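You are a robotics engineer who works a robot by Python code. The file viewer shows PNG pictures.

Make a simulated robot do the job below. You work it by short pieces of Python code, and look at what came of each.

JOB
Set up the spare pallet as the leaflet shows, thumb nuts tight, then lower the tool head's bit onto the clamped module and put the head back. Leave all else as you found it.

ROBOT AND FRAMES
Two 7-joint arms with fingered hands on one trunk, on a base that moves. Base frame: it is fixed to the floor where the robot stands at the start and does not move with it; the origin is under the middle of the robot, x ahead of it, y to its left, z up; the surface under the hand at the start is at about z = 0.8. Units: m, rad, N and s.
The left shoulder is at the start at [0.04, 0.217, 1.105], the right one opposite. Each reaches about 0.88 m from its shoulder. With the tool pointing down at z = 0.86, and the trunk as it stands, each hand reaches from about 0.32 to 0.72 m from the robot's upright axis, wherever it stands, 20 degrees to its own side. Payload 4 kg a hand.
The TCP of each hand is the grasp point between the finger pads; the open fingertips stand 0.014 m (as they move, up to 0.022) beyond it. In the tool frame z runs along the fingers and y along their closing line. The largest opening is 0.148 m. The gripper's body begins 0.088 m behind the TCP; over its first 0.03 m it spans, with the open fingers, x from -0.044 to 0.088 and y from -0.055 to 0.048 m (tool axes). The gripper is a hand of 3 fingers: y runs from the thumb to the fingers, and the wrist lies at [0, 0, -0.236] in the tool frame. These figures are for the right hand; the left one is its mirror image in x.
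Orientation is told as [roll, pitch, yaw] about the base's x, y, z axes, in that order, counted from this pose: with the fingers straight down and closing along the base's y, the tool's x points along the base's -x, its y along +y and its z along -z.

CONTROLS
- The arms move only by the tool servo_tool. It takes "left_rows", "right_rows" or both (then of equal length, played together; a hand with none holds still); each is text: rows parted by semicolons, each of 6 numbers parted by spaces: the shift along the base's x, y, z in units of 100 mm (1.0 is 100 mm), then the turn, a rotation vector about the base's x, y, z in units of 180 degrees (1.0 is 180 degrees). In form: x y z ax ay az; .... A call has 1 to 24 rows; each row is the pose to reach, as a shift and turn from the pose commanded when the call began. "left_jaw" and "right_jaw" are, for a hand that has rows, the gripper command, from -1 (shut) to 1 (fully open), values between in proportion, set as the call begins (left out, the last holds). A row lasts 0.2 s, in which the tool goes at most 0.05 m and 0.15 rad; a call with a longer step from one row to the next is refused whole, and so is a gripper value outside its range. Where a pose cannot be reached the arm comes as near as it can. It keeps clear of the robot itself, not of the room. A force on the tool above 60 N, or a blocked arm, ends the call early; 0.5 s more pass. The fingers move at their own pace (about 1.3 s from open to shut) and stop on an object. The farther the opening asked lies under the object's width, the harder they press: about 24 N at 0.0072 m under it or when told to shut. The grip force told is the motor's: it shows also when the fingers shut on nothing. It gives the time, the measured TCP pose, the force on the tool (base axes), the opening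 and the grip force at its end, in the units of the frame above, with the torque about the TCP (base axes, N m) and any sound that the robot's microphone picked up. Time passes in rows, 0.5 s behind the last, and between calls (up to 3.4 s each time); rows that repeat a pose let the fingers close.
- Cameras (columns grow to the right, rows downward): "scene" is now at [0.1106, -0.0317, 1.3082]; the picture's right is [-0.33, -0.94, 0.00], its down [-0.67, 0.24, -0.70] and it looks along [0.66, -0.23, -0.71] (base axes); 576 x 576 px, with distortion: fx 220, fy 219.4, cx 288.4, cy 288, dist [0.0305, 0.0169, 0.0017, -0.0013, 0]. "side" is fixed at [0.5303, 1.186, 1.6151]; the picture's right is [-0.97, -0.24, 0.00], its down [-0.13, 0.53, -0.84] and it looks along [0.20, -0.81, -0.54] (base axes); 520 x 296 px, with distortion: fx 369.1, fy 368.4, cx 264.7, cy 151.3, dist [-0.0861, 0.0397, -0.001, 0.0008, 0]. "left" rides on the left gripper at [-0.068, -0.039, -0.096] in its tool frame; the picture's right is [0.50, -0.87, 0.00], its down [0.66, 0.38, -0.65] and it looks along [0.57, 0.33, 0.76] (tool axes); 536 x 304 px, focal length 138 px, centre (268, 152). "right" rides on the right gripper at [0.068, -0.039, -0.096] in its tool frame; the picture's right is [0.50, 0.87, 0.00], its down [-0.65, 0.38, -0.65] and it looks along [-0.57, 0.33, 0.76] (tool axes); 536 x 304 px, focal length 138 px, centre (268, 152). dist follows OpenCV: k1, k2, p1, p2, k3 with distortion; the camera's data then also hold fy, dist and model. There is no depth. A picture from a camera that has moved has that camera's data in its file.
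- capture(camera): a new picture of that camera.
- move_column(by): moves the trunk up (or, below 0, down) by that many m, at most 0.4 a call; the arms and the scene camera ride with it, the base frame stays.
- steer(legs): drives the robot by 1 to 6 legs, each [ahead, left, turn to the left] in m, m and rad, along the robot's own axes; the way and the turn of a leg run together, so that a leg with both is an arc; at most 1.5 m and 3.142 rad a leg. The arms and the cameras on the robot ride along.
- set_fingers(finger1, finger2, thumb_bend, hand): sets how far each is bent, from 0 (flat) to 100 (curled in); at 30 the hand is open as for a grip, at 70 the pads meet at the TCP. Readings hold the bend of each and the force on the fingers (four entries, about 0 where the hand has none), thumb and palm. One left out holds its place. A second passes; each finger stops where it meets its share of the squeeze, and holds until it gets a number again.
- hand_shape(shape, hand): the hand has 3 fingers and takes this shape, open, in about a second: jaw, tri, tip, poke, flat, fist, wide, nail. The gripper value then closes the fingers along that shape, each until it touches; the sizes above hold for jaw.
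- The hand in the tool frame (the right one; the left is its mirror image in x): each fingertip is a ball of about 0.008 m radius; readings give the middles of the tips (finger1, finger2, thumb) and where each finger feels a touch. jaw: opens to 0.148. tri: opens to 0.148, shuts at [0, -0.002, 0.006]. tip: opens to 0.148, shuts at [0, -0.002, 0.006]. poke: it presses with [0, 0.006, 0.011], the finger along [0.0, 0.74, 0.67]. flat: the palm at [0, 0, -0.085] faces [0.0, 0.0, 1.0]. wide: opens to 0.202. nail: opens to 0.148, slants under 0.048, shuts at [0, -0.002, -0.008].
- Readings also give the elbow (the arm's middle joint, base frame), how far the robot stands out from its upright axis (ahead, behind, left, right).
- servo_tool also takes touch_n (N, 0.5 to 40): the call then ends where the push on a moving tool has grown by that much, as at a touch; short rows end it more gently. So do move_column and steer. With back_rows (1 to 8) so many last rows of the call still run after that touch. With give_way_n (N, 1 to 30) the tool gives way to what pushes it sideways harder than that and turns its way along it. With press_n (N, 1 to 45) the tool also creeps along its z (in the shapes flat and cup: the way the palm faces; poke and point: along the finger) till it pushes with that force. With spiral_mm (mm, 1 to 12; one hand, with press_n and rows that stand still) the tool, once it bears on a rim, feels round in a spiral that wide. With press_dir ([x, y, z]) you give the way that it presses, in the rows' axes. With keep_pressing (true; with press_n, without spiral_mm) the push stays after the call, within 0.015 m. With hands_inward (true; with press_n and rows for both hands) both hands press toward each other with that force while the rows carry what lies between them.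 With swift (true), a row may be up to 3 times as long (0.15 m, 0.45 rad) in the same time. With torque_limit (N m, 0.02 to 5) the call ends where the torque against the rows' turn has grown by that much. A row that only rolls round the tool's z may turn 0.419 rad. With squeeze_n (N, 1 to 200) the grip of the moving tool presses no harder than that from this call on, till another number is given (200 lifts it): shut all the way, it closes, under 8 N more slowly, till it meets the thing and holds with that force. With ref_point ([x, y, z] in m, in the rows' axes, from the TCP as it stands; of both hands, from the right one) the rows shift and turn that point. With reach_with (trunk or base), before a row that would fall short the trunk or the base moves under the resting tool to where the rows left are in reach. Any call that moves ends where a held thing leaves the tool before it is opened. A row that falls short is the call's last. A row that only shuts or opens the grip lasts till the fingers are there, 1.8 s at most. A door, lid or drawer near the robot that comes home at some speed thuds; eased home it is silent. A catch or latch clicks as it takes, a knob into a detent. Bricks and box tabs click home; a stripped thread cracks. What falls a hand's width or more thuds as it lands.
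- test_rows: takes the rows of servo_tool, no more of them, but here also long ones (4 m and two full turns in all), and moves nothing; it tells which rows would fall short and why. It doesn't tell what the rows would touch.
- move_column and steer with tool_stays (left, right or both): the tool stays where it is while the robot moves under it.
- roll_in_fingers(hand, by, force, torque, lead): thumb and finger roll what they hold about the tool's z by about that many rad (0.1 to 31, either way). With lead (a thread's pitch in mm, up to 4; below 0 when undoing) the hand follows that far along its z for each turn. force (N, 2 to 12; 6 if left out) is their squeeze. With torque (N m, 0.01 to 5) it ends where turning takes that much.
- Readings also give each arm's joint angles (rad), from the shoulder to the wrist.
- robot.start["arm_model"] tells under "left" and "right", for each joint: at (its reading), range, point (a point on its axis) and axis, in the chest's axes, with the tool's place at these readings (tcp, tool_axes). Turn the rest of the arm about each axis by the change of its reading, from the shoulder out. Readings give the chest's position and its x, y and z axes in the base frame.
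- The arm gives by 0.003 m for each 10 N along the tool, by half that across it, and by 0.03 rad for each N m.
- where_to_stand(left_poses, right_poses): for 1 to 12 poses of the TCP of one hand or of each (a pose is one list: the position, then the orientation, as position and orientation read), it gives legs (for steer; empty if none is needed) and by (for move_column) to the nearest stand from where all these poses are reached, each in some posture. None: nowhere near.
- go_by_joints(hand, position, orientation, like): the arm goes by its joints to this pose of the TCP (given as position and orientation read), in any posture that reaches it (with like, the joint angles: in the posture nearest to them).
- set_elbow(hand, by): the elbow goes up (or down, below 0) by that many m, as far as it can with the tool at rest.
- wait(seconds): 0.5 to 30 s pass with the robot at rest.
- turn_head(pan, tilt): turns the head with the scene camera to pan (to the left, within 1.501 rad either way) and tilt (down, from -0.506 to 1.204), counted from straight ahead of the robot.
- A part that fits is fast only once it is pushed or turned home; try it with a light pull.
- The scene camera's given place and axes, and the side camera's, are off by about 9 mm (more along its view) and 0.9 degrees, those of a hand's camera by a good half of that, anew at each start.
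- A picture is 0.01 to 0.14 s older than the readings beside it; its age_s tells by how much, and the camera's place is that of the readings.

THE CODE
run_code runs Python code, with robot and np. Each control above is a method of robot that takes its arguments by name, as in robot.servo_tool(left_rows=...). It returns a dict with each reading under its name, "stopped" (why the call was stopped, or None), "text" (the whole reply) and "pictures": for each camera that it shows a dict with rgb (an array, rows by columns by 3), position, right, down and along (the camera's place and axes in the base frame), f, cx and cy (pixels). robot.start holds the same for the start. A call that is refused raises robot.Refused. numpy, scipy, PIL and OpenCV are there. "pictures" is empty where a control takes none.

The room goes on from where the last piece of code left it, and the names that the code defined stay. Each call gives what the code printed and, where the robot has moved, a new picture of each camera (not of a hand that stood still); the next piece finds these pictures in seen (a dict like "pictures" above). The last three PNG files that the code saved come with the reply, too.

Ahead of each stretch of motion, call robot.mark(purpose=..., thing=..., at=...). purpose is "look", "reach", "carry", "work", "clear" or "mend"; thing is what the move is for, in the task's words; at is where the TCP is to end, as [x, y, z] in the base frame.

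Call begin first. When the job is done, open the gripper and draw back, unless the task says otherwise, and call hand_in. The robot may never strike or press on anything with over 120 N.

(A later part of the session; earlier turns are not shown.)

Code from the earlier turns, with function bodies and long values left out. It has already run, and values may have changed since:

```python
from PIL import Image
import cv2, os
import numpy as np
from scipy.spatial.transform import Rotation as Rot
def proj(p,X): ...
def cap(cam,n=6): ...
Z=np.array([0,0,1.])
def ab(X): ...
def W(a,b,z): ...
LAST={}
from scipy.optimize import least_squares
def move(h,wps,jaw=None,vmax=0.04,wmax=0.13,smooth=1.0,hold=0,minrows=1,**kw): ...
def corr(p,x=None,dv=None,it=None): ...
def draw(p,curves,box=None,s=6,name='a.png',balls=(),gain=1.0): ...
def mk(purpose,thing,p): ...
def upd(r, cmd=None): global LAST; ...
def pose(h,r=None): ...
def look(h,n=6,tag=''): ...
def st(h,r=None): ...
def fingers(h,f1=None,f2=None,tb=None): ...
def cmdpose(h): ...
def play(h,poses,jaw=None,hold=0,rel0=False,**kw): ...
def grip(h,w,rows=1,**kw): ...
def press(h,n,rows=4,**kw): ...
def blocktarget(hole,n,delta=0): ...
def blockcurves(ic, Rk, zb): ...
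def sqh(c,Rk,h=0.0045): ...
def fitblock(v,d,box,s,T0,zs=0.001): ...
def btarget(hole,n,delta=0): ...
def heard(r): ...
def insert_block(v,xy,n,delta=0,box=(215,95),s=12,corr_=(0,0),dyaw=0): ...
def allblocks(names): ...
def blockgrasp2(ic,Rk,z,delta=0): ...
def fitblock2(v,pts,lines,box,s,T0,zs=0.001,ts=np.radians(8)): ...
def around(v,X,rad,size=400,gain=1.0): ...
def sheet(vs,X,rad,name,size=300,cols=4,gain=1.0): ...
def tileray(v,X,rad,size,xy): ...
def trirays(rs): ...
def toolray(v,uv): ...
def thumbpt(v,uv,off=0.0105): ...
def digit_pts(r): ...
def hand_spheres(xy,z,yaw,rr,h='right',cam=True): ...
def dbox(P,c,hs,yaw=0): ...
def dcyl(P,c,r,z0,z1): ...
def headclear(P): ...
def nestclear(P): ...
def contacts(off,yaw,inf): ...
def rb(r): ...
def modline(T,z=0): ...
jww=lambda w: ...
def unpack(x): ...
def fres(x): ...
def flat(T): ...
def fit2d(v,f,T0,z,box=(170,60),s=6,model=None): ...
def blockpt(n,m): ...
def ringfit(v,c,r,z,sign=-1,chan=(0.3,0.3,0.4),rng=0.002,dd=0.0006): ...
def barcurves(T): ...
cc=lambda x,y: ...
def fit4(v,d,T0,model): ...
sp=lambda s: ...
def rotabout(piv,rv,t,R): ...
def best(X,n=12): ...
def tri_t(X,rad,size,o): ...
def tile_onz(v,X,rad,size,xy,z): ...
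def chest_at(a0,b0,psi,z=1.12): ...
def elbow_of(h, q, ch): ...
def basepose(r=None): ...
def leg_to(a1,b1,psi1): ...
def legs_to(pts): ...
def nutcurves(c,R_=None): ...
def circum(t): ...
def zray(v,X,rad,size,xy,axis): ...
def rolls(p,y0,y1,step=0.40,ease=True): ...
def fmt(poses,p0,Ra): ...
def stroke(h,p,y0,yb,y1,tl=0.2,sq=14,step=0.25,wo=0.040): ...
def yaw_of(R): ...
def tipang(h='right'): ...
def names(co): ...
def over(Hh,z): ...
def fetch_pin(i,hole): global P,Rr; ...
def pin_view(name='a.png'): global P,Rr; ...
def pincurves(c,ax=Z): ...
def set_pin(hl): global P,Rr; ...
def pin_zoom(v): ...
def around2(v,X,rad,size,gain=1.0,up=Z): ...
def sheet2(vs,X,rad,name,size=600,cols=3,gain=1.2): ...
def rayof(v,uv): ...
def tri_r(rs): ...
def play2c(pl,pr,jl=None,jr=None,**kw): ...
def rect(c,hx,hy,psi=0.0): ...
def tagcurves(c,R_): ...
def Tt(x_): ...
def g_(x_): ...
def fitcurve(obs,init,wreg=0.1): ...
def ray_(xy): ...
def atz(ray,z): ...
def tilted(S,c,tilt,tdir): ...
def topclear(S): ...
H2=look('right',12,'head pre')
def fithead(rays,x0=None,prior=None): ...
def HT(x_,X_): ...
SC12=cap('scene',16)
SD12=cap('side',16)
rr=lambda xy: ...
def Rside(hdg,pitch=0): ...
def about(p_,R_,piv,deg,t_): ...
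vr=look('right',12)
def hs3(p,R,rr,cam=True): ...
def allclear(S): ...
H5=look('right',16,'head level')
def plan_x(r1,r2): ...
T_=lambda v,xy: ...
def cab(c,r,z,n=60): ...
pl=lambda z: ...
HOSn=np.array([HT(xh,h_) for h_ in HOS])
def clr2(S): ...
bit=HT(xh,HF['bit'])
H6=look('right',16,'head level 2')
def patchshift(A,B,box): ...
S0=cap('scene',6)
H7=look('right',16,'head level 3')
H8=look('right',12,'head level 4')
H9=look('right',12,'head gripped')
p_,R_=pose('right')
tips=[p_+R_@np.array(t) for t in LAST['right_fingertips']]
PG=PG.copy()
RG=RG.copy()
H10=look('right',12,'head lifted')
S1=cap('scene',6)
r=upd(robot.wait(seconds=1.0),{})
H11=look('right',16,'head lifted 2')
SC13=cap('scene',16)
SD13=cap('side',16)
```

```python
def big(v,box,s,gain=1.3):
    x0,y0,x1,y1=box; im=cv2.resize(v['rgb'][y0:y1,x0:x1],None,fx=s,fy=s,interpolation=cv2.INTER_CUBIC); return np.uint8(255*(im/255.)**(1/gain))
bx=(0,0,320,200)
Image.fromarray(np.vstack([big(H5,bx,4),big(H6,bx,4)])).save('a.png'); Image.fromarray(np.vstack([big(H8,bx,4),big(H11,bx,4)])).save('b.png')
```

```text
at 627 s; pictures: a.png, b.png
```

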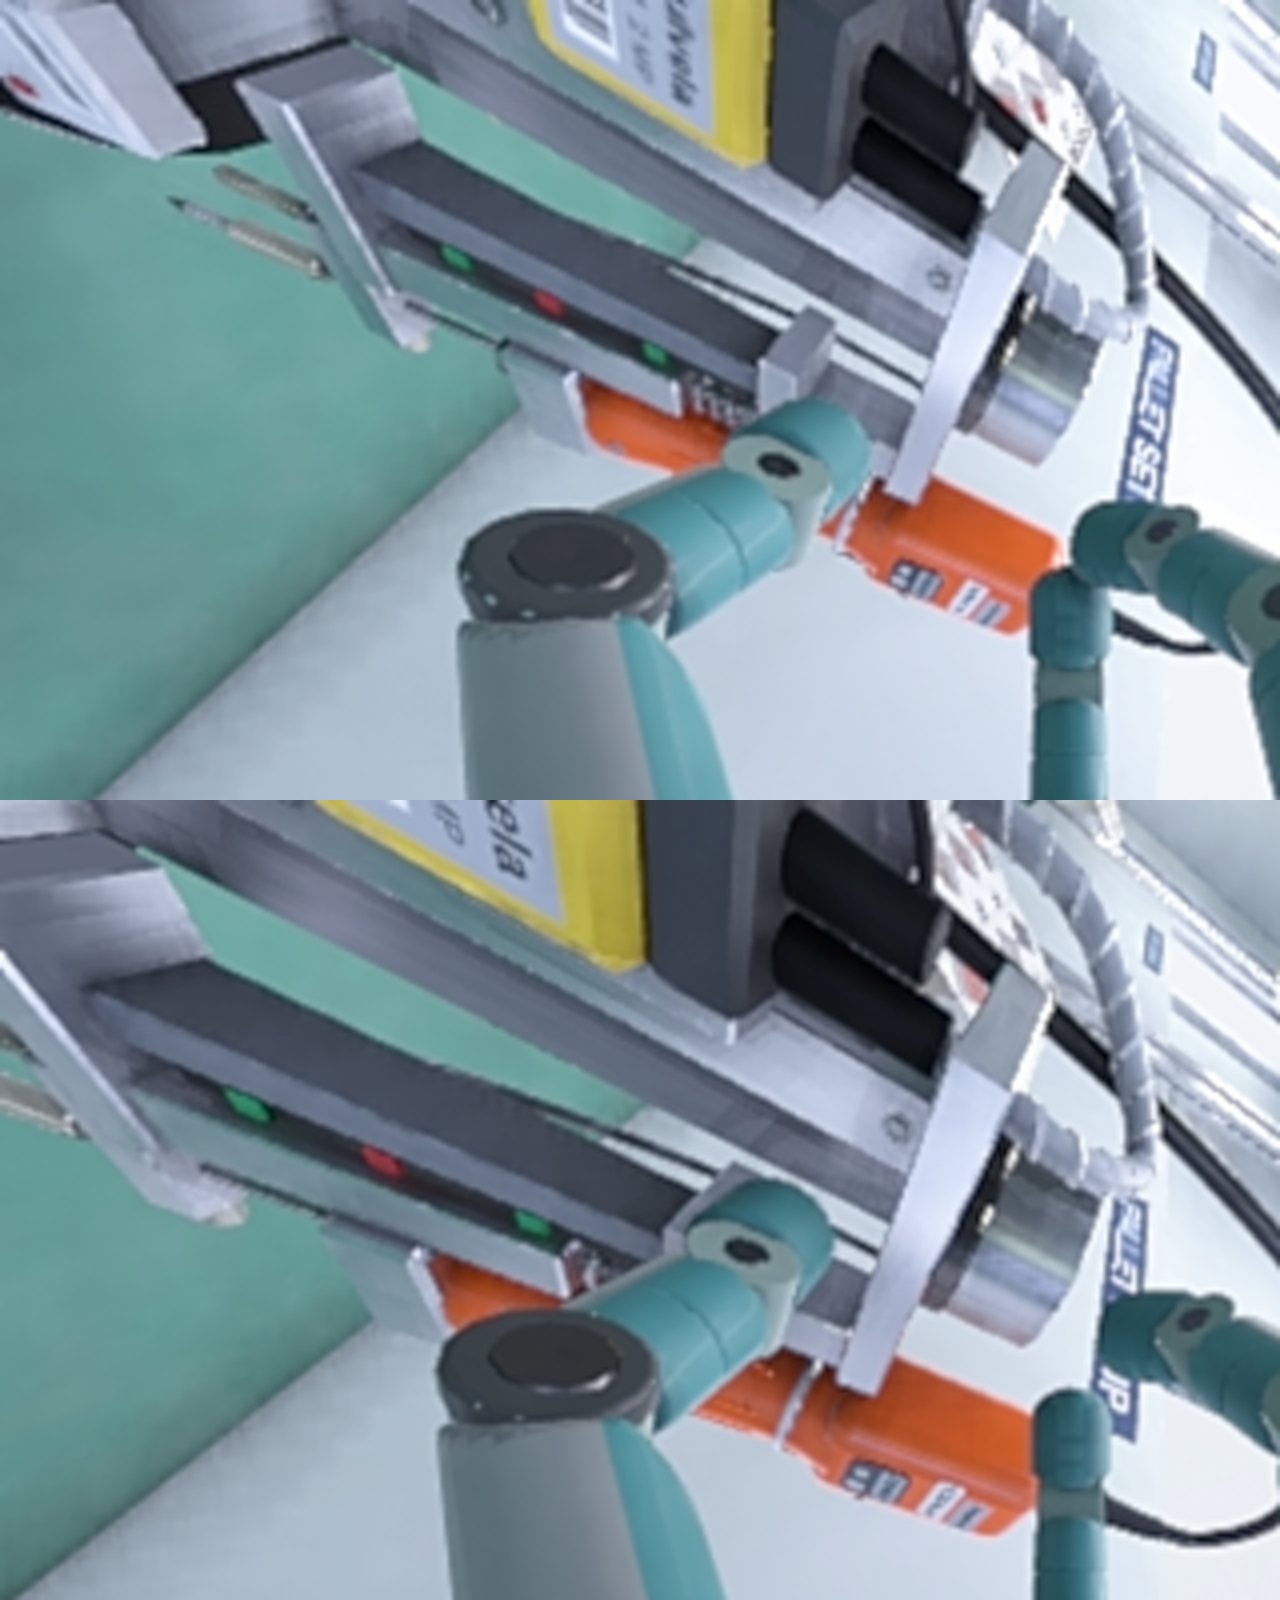

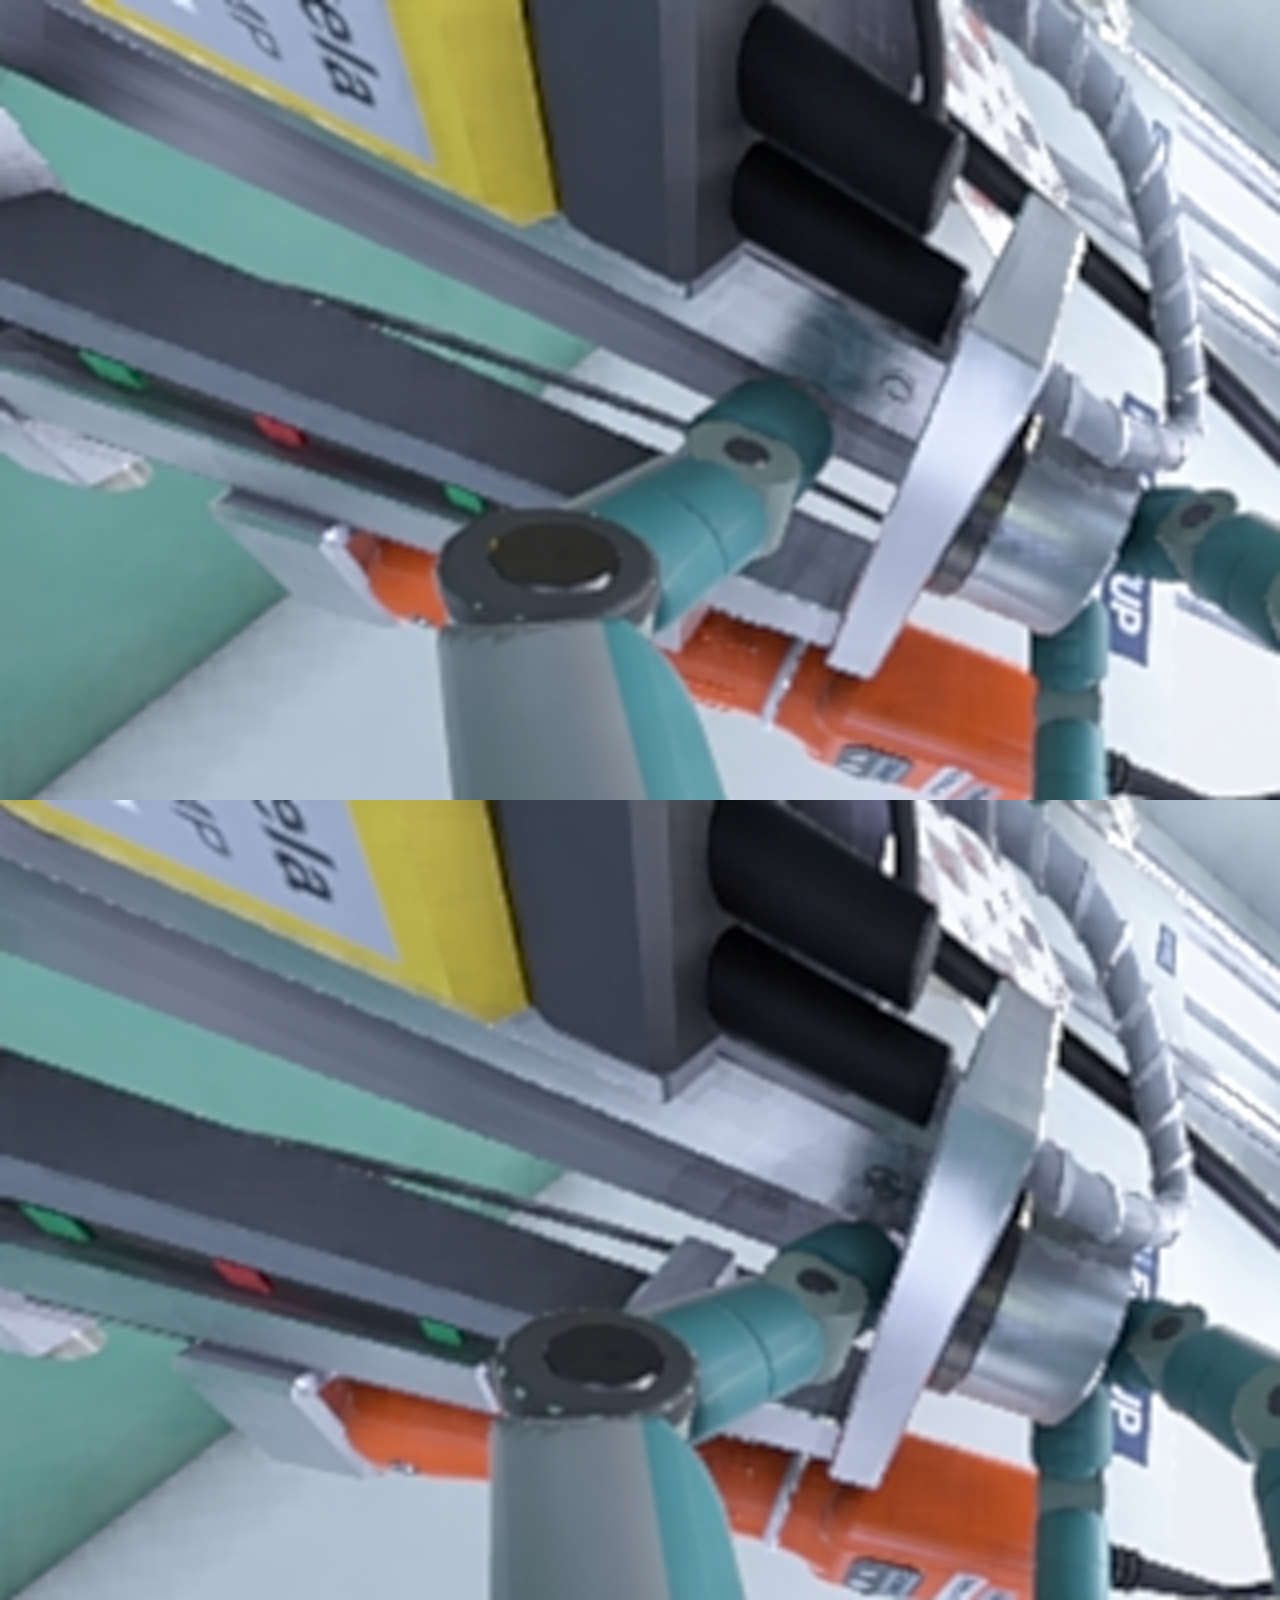

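```python
def pixray(v,uv):
    q=corr(v); d=np.array(q['along'])+(uv[0]-q['cx'])/q['f']*np.array(q['right'])+(uv[1]-q['cy'])/q['f']*np.array(q['down']); d/=np.linalg.norm(d)
    return np.array(q['position']),d
b4=lambda xy:((xy[0]+.5)/4-.5,((xy[1]%800)+.5)/4-.5)
o,d=pixray(H8,(100,50)); print(proj(corr(H8),(o+0.1*d)[None]))
obs={'g1':[(456,258),(247,1104),(112,370),(55,1222)],'red':[(549,301),(381,1161),(279,430),(242,1276)],'g2':[(654,352),(532,1222),(463,498),(441,1331)],
'scr':[(938,276),(899,1128),(895,386),(884,1183)],'lab':[(714,134),(565,920),(436,163),(401,962)],'pBRb':[(886,488),(836,1383),(828,667),(828,1476)],'pBRt':[(917,503),(874,1396),(872,679),(876,1487)],
'pFLb':[(1034,138),(1006,964),(1030,192),(1002,978)],'pFRt':[(1019,258),(1009,1088),(1041,371),(1034,1135)],'camc':[(822,199),(735,1017),(686,282),(664,1074)]}
HG={}
for k,o_ in obs.items():
    print(k,end=' '); HG[k]=tri_r([pixray(v,b4(xy)) for v,xy in zip([H5,H6,H8],o_)])
PIV=W(0.755,-0.070,1.035)
def fitG(v,uvs,x0=None,vb=True):
    q=corr(v); ks=list(uvs); X_=np.array([HG[k] for k in ks]); uv=np.array([uvs[k] for k in ks])
    f=lambda x_:(proj(q,PIV+x_[:3]+(X_-PIV)@Rot.from_rotvec(x_[3:]).as_matrix().T)-uv).ravel()
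    so=least_squares(f,np.zeros(6) if x0 is None else x0,x_scale=0.001)
    if vb: print('shift mm',(ab(so.x[:3])*1000).round(1),'rot deg abz',np.degrees(ab(so.x[3:])).round(2),'rms',np.sqrt(np.mean(so.fun**2)).round(2))
    return so.x
GT=lambda x_,X_: PIV+x_[:3]+(np.array(X_)-PIV)@Rot.from_rotvec(x_[3:]).as_matrix().T
x8=fitG(H8,{k:b4(o_[2]) for k,o_ in obs.items()})
x11=fitG(H11,{k:b4(o_[3]) for k,o_ in obs.items()})
print('foot centre',ab(GT(x11,W(0.752,-0.062,0.853))),'bit',ab(GT(x11,bit)),'foot left',ab(GT(x11,W(0.765,-0.025,0.853))),'ring',ab(GT(x11,W(0.698,-0.03,0.857))))
```

```text
[[99.99998203 49.99998911]]
g1 [ 0.7943 -0.0865  0.9088] [0.6, 1.0, 0.9]
red [ 0.793  -0.0872  0.9316] [0.6, 0.6, 0.6]
g2 [ 0.7923 -0.0877  0.9595] [0.8, 1.0, 0.6]
scr [ 0.7306 -0.0721  1.027 ] [0.5, 1.1, 0.7]
lab [ 0.7122 -0.0973  0.9839] [0.6, 0.8, 0.8]
pBRb [ 0.7943 -0.0962  1.0347] [0.4, 0.6, 0.1]
pBRt [ 0.7977 -0.0937  1.0454] [0.1, 0.4, 0.4]
pFLb [ 0.7102 -0.0208  1.0335] [0.5, 0.7, 0.8]
pFRt [ 0.6995 -0.0965  1.0439] [0.3, 0.9, 0.6]
camc [ 0.7157 -0.0916  1.0029] [0.8, 0.8, 0.7]
shift mm [ 1.   0.4 -0.3] rot deg abz [-0.21 -0.12 -0.1 ] rms 0.32
shift mm [-0.2 -0.8  3.7] rot deg abz [-4.59 -1.66 -2.99] rms 0.54
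foot centre [ 0.7571 -0.0773  0.8566] bit [ 0.8424 -0.0991  0.8302] foot left [ 0.772  -0.0412  0.8541] ring [ 0.7048 -0.0424  0.8564]
at 627 s; pictures: none, as the robot has not moved
```

```python
mk('mend','tool head',pose('right')[0])
r=fingers('right',None,None,58); st('right',r); heard(r)
```

```text
[[0.0079, 0.004, 0.0056], [-0.0078, 0.006, 0.0064], [-0.0001, -0.0488, 0.0093]] [69.0, 69.0, 52.0] [2.2, 4.2, 0.0, 0.1, 14.3, 0.0] [[0.0079, -0.0017, 0.0059], [-0.0078, 0.0001, 0.0061], [0.0002, -0.043, 0.0091]]
right abz [ 0.7527 -0.0767  1.0813] rpy [ 89.47   0.16 -14.17] F [ 2.2 -2.7 -7.5] M [-0.27 -0.08 -0.01] w 0.0393 g 10.8 ff [2.2, 4.2, 0.0, 0.1, 14.3, 0.0] q7 1.215 t 627.9 | None
at 628 s; pictures: scene, side
```

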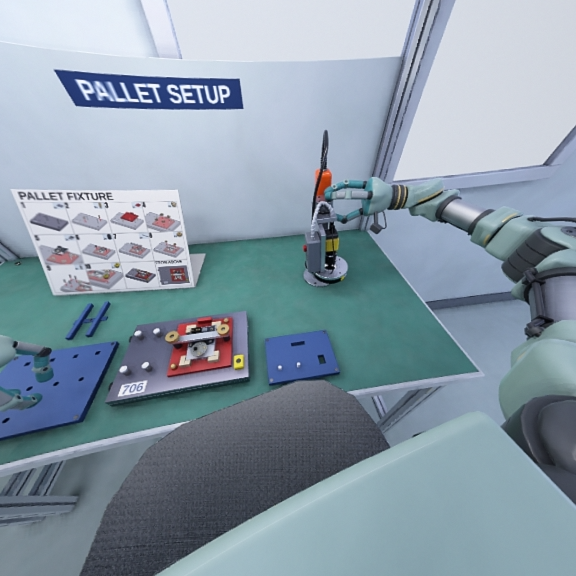

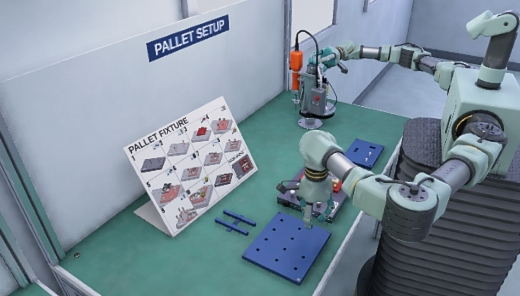

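```python
H12=look('right',16,'head leaning')
Image.fromarray(np.vstack([big(H11,bx,4),big(H12,bx,4)])).save('a.png')
def trackG(A,uvA,B,rad=7,srch=10):
    out={}
    for k,(u,v_) in uvA.items():
        a=cv2.getRectSubPix(A['rgb'].astype(np.float32),(2*rad+1,2*rad+1),(float(u),float(v_))); b=cv2.getRectSubPix(B['rgb'].astype(np.float32),(2*(rad+srch)+1,)*2,(float(u),float(v_)))
        a=cv2.resize(a,None,fx=4,fy=4,interpolation=cv2.INTER_CUBIC); b=cv2.resize(b,None,fx=4,fy=4,interpolation=cv2.INTER_CUBIC)
        m=cv2.matchTemplate(b,a,cv2.TM_CCOEFF_NORMED); j,i=np.unravel_index(m.argmax(),m.shape)
        if m.max()>0.8: out[k]=(u+i/4-srch,v_+j/4-srch)
        print(k,i/4-srch,j/4-srch,round(float(m.max()),2),end='; ')
    print(); return out
uv11={k:b4(o_[3]) for k,o_ in obs.items()}; uv8={k:b4(o_[2]) for k,o_ in obs.items()}
uv12=trackG(H11,uv11,H12); x12=fitG(H12,uv12)
print('foot centre',ab(GT(x12,W(0.752,-0.062,0.853))),'foot left',ab(GT(x12,W(0.765,-0.025,0.853))),'ring',ab(GT(x12,W(0.698,-0.03,0.857))))
print(LAST['text'])
```

```text
g1 2.25 -0.75 0.99; red 2.0 -1.0 0.99; g2 2.0 -1.25 0.99; scr 0.25 -1.0 0.96; lab 5.75 1.0 0.99; pBRb 0.75 -2.0 1.0; pBRt 0.5 -2.0 1.0; pFLb -0.25 -0.25 0.98; pFRt 0.25 -0.5 0.99; camc 2.25 -0.5 0.99; 
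shift mm [0.8 1.6 3.8] rot deg abz [-5.24 -1.42 -2.88] rms 0.56
foot centre [ 0.7573 -0.0771  0.8568] foot left [ 0.7721 -0.0409  0.8538] ring [ 0.7049 -0.0422  0.8565]
clock: 627.9
left_position: [0.5962, 0.4234, 0.8911]
left_orientation: [0.004, -0.001, 0.878]
left_force: [-0.2, -0.6, -0.5]
left_mean force: [0.24, 0.05, 0.09]
left_moment: [0.01, -0.03, -0.01]
left_gripper_width: 0.0284
left_grip_force: 0.1
left_shape: jaw
left_bend: [63.0, 63.0, 62.0]
left_finger forces: [0.0, 0.1, 0.1, 0.1, 0.1, 0.1]
left_fingertips: [[-0.0193, 0.0109, 0.0058], [0.0188, 0.0107, 0.0061], [0.0001, -0.0222, 0.0062]]
left_joint angles: [1.674, 1.189, -1.672, 1.97, -2.14, 1.88, -0.4]
left_elbow: [0.393, 0.6228, 1.1341]
right_position: [0.7003, -0.2867, 1.0823]
right_orientation: [1.559, 0.002, -0.534]
right_force: [1.3, -3.2, -7.5]
right_mean force: [1.44, -2.24, -8.84]
right_moment: [-0.28, 0.0, -0.01]
right_gripper_width: 0.0393
right_grip_force: 10.8
right_shape: fingers
right_bend: [69.0, 69.0, 52.0]
right_finger forces: [2.2, 4.2, 0.0, 0.1, 14.3, 0.0]
right_fingertips: [[0.0079, 0.004, 0.0056], [-0.0078, 0.006, 0.0064], [-0.0001, -0.0488, 0.0093]]
right_touch: [[0.0079, -0.0017, 0.0059], [-0.0078, 0.0001, 0.0061], [0.0002, -0.043, 0.0091]]
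right_joint angles: [1.391, 1.094, -1.381, 1.173, -0.449, 1.269, 1.215]
right_elbow: [0.2973, -0.4466, 1.0936]
trunk travel left (down, up): [-0.291, 0.215]
robot x, y, heading: [0.1315, 0.1062, -0.116]
stands out: [0.646, 0.276, 0.613, 0.605]
chest position: [0.1339, 0.102, 1.1204]
chest axes: [[0.9934, -0.1147, -0.0052], [0.1147, 0.9934, 0.0012], [0.005, -0.0018, 1.0]]
head pan, tilt: [-0.337, 0.787]
at 628 s; pictures: a.png
```

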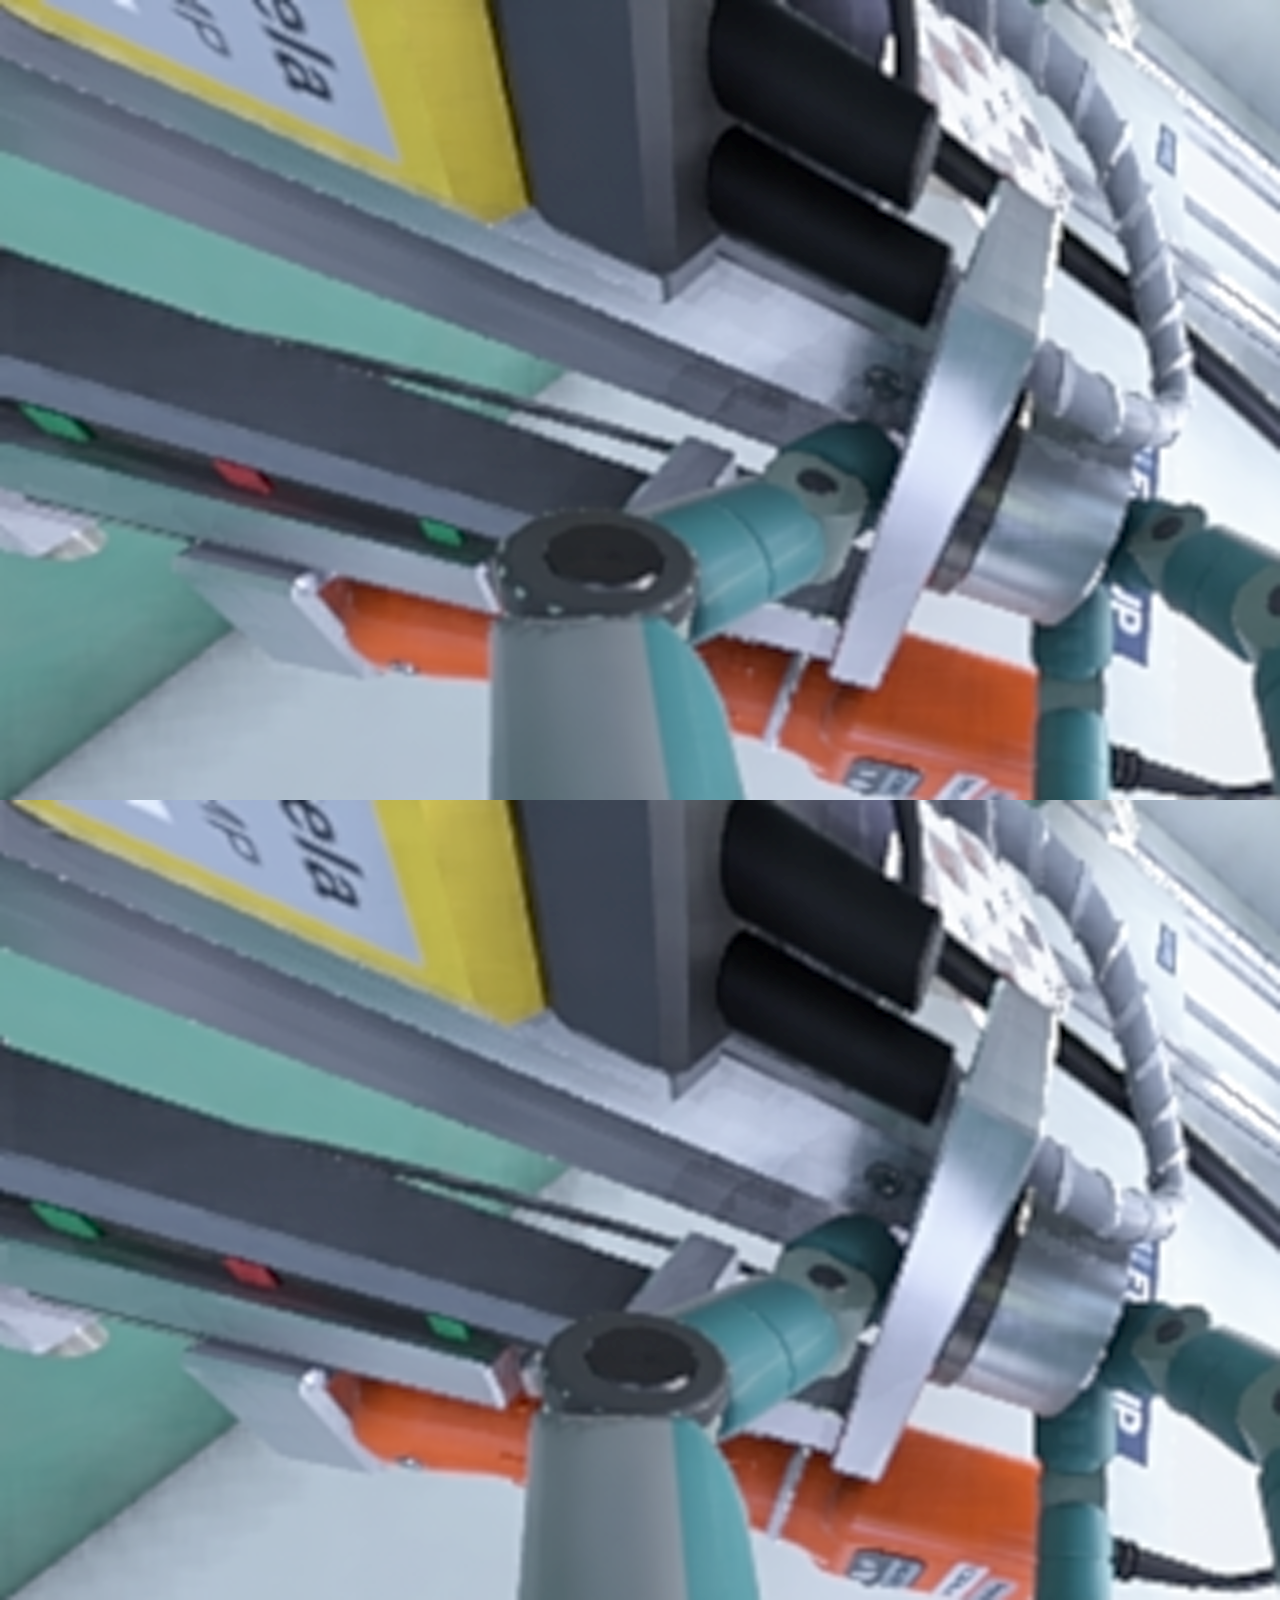

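```python
def rel(h,steps,**kw):
    # steps: list of (shift vector base frame, rotvec) relative to the commanded pose
    rows='; '.join(' '.join('%.5f'%v_ for v_ in np.r_[np.array(d)*10,np.array(rv)/np.pi]) for d,rv in steps)
    r=robot.servo_tool(**{h+'_rows':rows},**kw); upd(r,None); return r
D=W(0.0048,-0.0155,-0.0085); mk('mend','tool head',pose('right')[0]+D)
ss=[0.12,0.35,0.6,0.85,1,1,1]
r=rel('right',[(D*s_,np.zeros(3)) for s_ in ss]); st('right',r); heard(r); print(r.get('right_mean force'),r['right_fingertips'],r.get('right_touch'))
H13=look('right',16,'head upright again')
uv13=trackG(H8,uv8,H13); x13=fitG(H13,uv13)
print('foot centre',ab(GT(x13,W(0.752,-0.062,0.853))),'knob',ab(GT(x13,W(0.7522,-0.0606,1.075))))
Image.fromarray(np.vstack([big(H8,bx,4),big(H13,bx,4)])).save('a.png')
```

```text
right abz [ 0.7579 -0.0928  1.076 ] rpy [ 89.72   0.18 -14.2 ] F [ 2.2 -3.1 -3.4] M [-0.13  0.06 -0.02] w 0.0388 g 13.1 ff [5.4, 6.1, 0.0, 0.0, 14.0, 0.0] q7 1.166 t 629.5 | None
[0.75, -3.54, -3.12] [[0.0098, 0.007, 0.0063], [-0.0085, 0.0067, 0.0067], [0.0004, -0.0467, 0.0091]] [[0.0095, -0.0005, 0.0057], [-0.0092, -0.0004, 0.0061], [-0.0006, -0.0421, 0.0098]]
g1 -0.75 -1.25 0.97; red 0.0 -1.0 0.98; g2 0.0 -1.25 0.98; scr 7.75 5.25 0.8; lab 8.25 -5.5 0.96; pBRb 0.25 -1.0 0.98; pBRt 0.25 -1.0 0.99; pFLb -1.0 0.25 0.96; pFRt -0.75 -3.75 0.75; camc 3.75 -5.75 0.92; 
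shift mm [  5.9 -13.1   0.4] rot deg abz [-0.96  0.43 -2.61] rms 0.21
foot centre [ 0.7569 -0.078   0.8533] knob [ 0.7589 -0.073   1.0752]
at 630 s; pictures: scene, right, side, a.png
```

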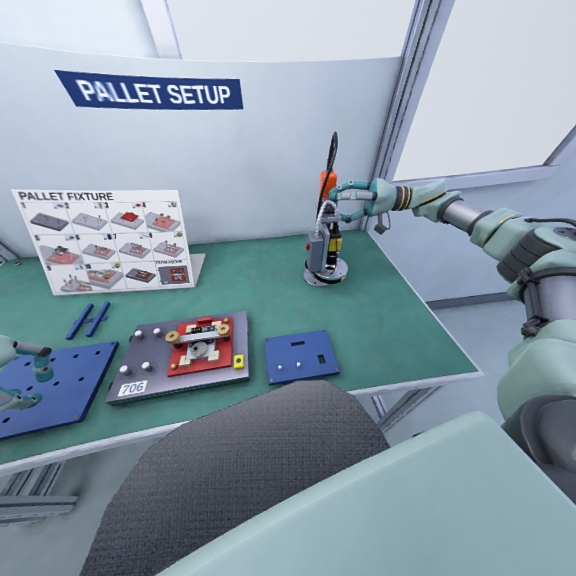

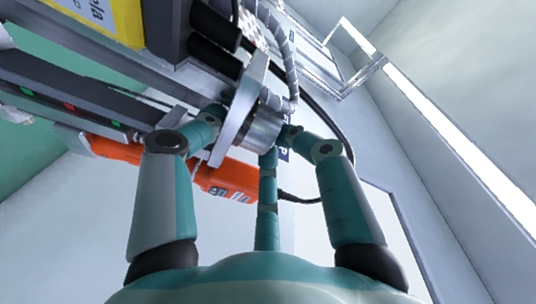

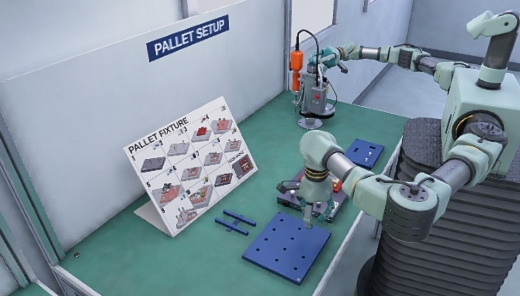

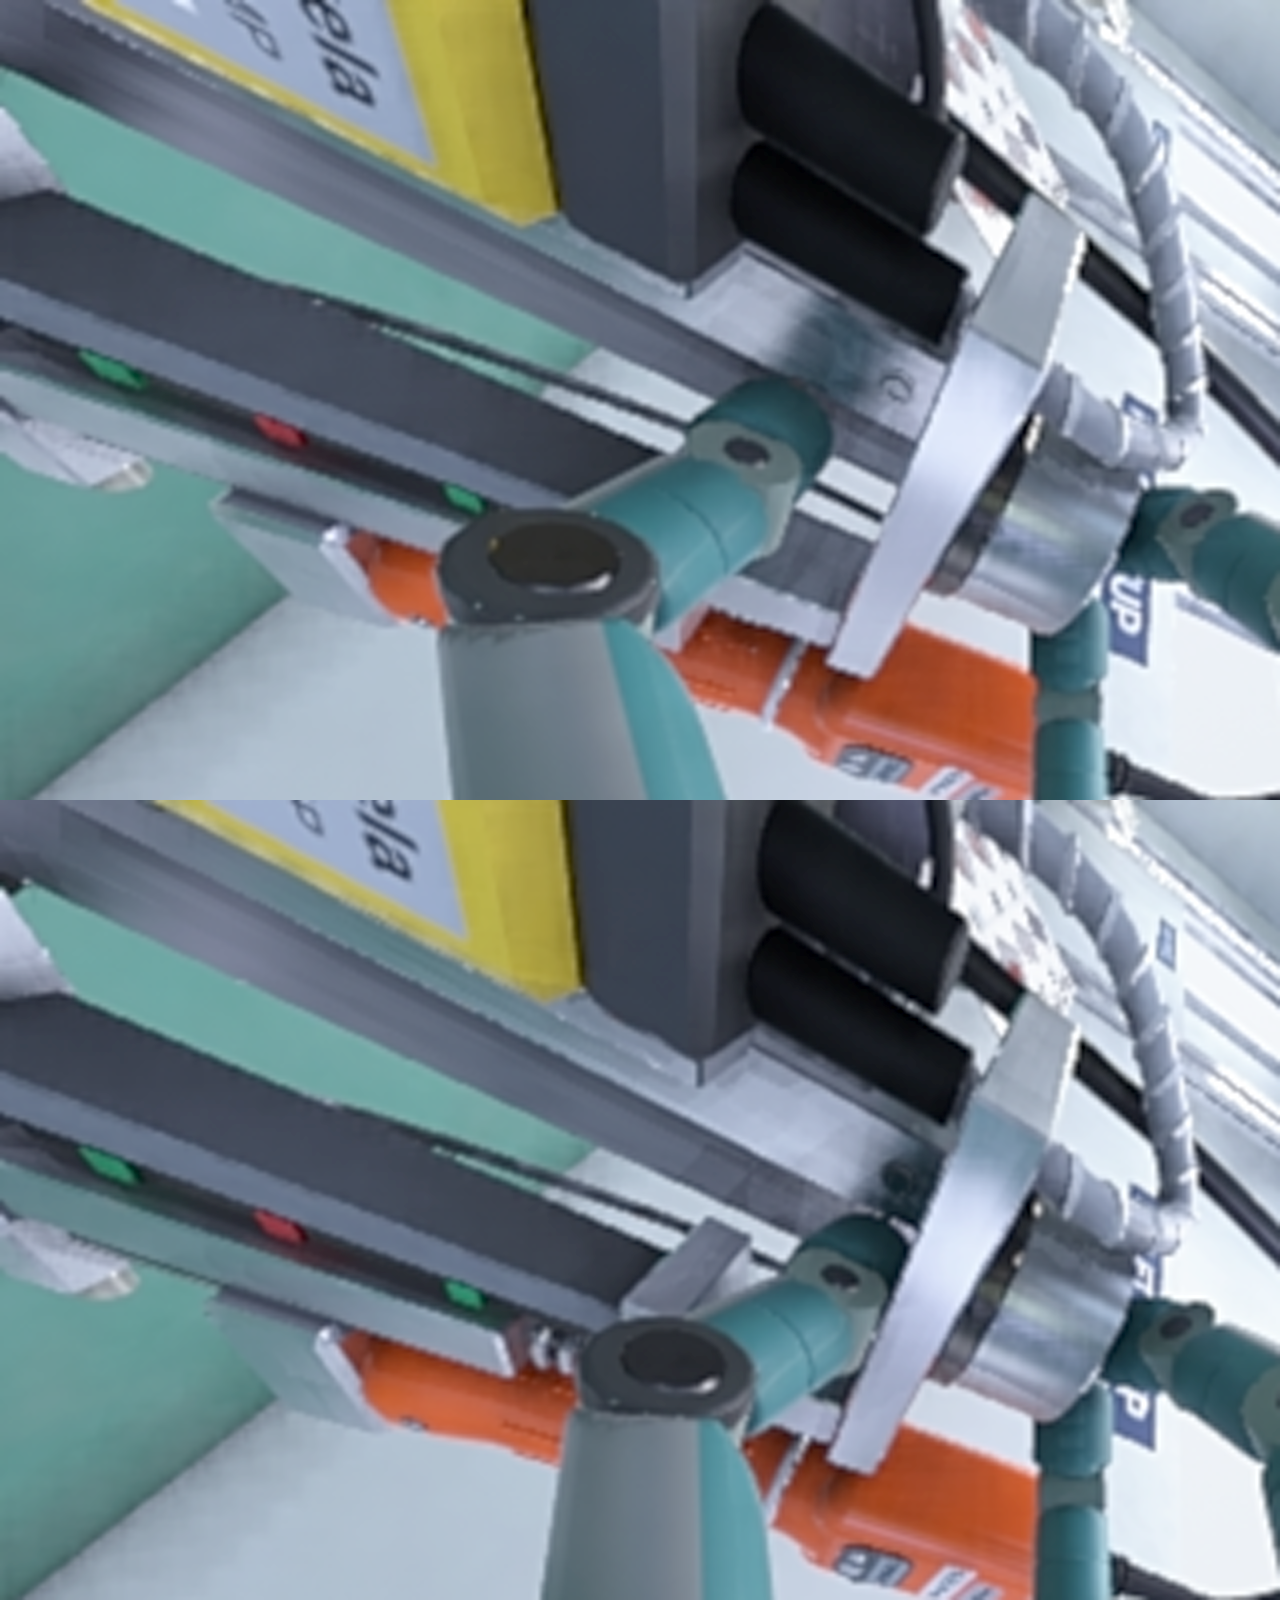

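```python
r=fingers('right',None,None,rb(0.066)); st('right',r); heard(r); print(r.get('right_mean force'))
H14=look('right',16,'head released')
uv14=trackG(H8,uv8,H14); x14=fitG(H14,uv14)
print('foot centre',ab(GT(x14,W(0.752,-0.062,0.853))),'knob',ab(GT(x14,W(0.7522,-0.0606,1.075))))
Image.fromarray(np.vstack([big(H8,bx,4),big(H14,bx,4)])).save('a.png')
```

```text
[[0.0079, 0.0064, 0.0062], [-0.0084, 0.0063, 0.0054], [0.0006, -0.0829, 0.0041]] [69.0, 69.0, 35.0] [1.4, 1.3, 0.0, 0.1, 0.1, 0.0] [[0.0067, 0.0, 0.0055], [-0.0065, 0.0, 0.0066], None]
right abz [ 0.7565 -0.0913  1.0776] rpy [ 89.99   0.24 -14.11] F [-0.5 -1.2  1.2] M [-0.02 -0.02  0.  ] w 0.074 g 1.2 ff [1.4, 1.3, 0.0, 0.1, 0.1, 0.0] q7 1.164 t 630.5 | None
[0.06, -1.31, 1.22]
g1 -8.75 1.25 0.98; red -6.75 1.75 0.98; g2 -6.25 1.75 0.96; scr 3.0 3.75 0.79; lab -3.25 -5.0 0.97; pBRb -2.75 2.75 0.97; pBRt -3.0 2.75 0.99; pFLb -3.75 2.0 0.93; pFRt -4.5 0.0 0.78; camc -6.5 -5.75 0.89; 
shift mm [  5.2 -15.2   0.1] rot deg abz [-0.13 -0.01 -3.41] rms 0.77
foot centre [ 0.7577 -0.0774  0.8531] knob [ 0.7579 -0.0755  1.075 ]
at 630 s; pictures: scene, right, side, a.png
```

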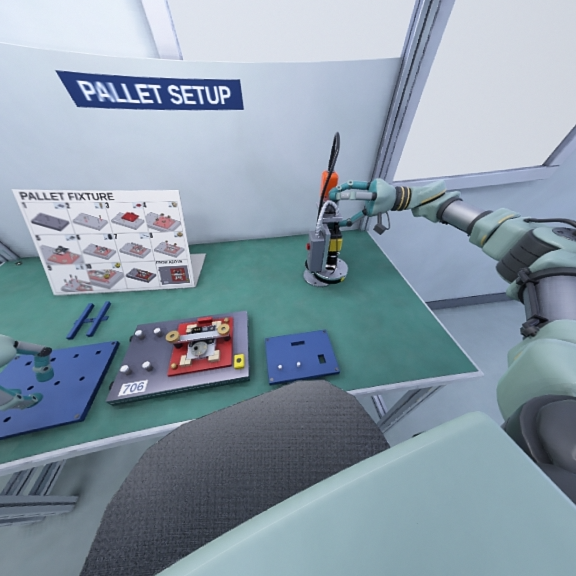

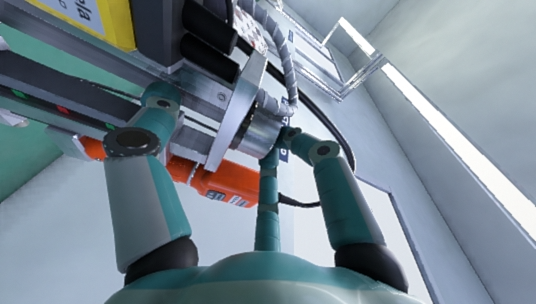

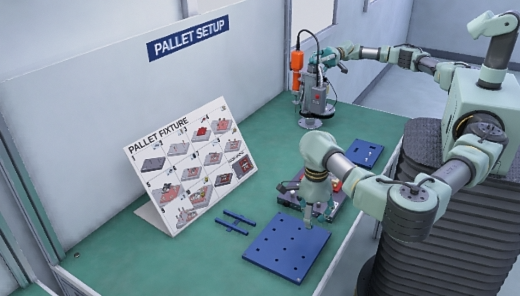

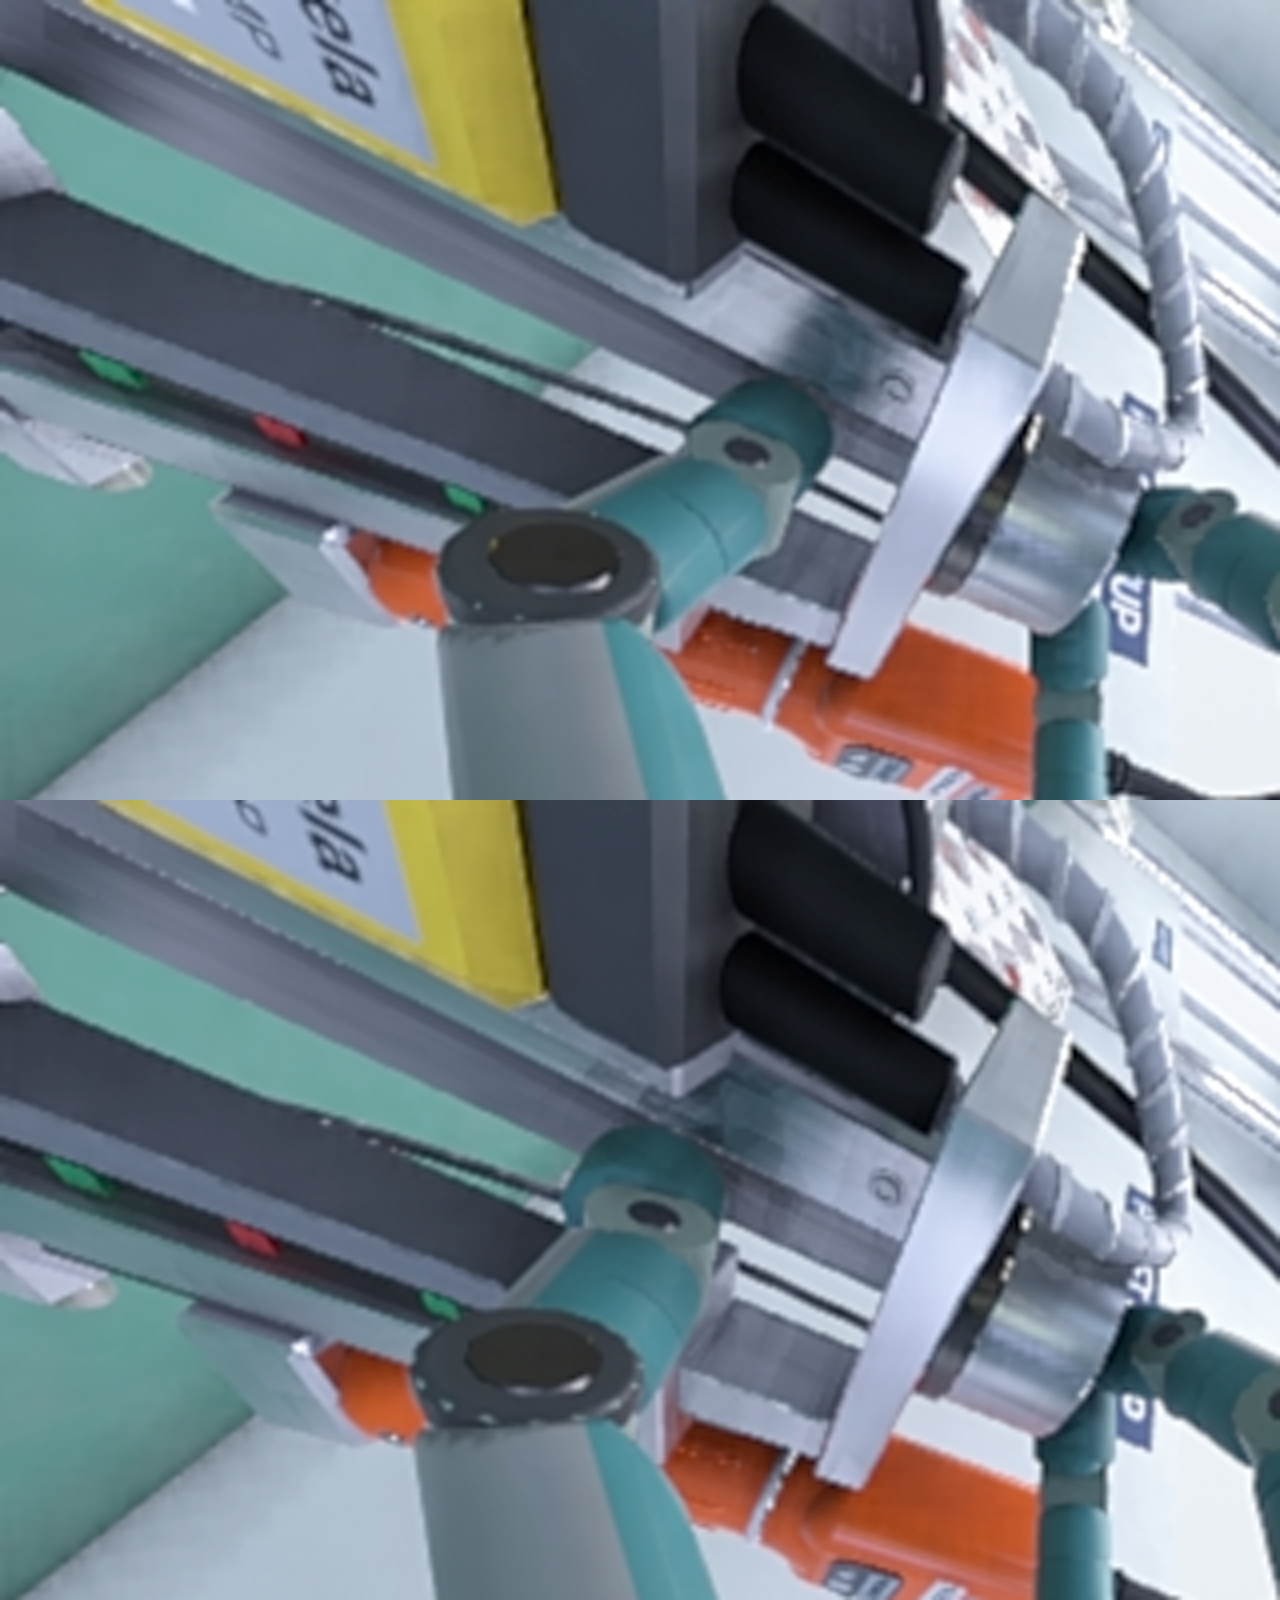

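```python
Xd=W(0.75,-0.08,1.005)
sheet2([('vr',vr),('H2',H2),('H5',H5),('H7',H7)],Xd,0.07,'a.png',size=900,cols=2,gain=1.7)
```

```text
at 630 s; pictures: a.png
```

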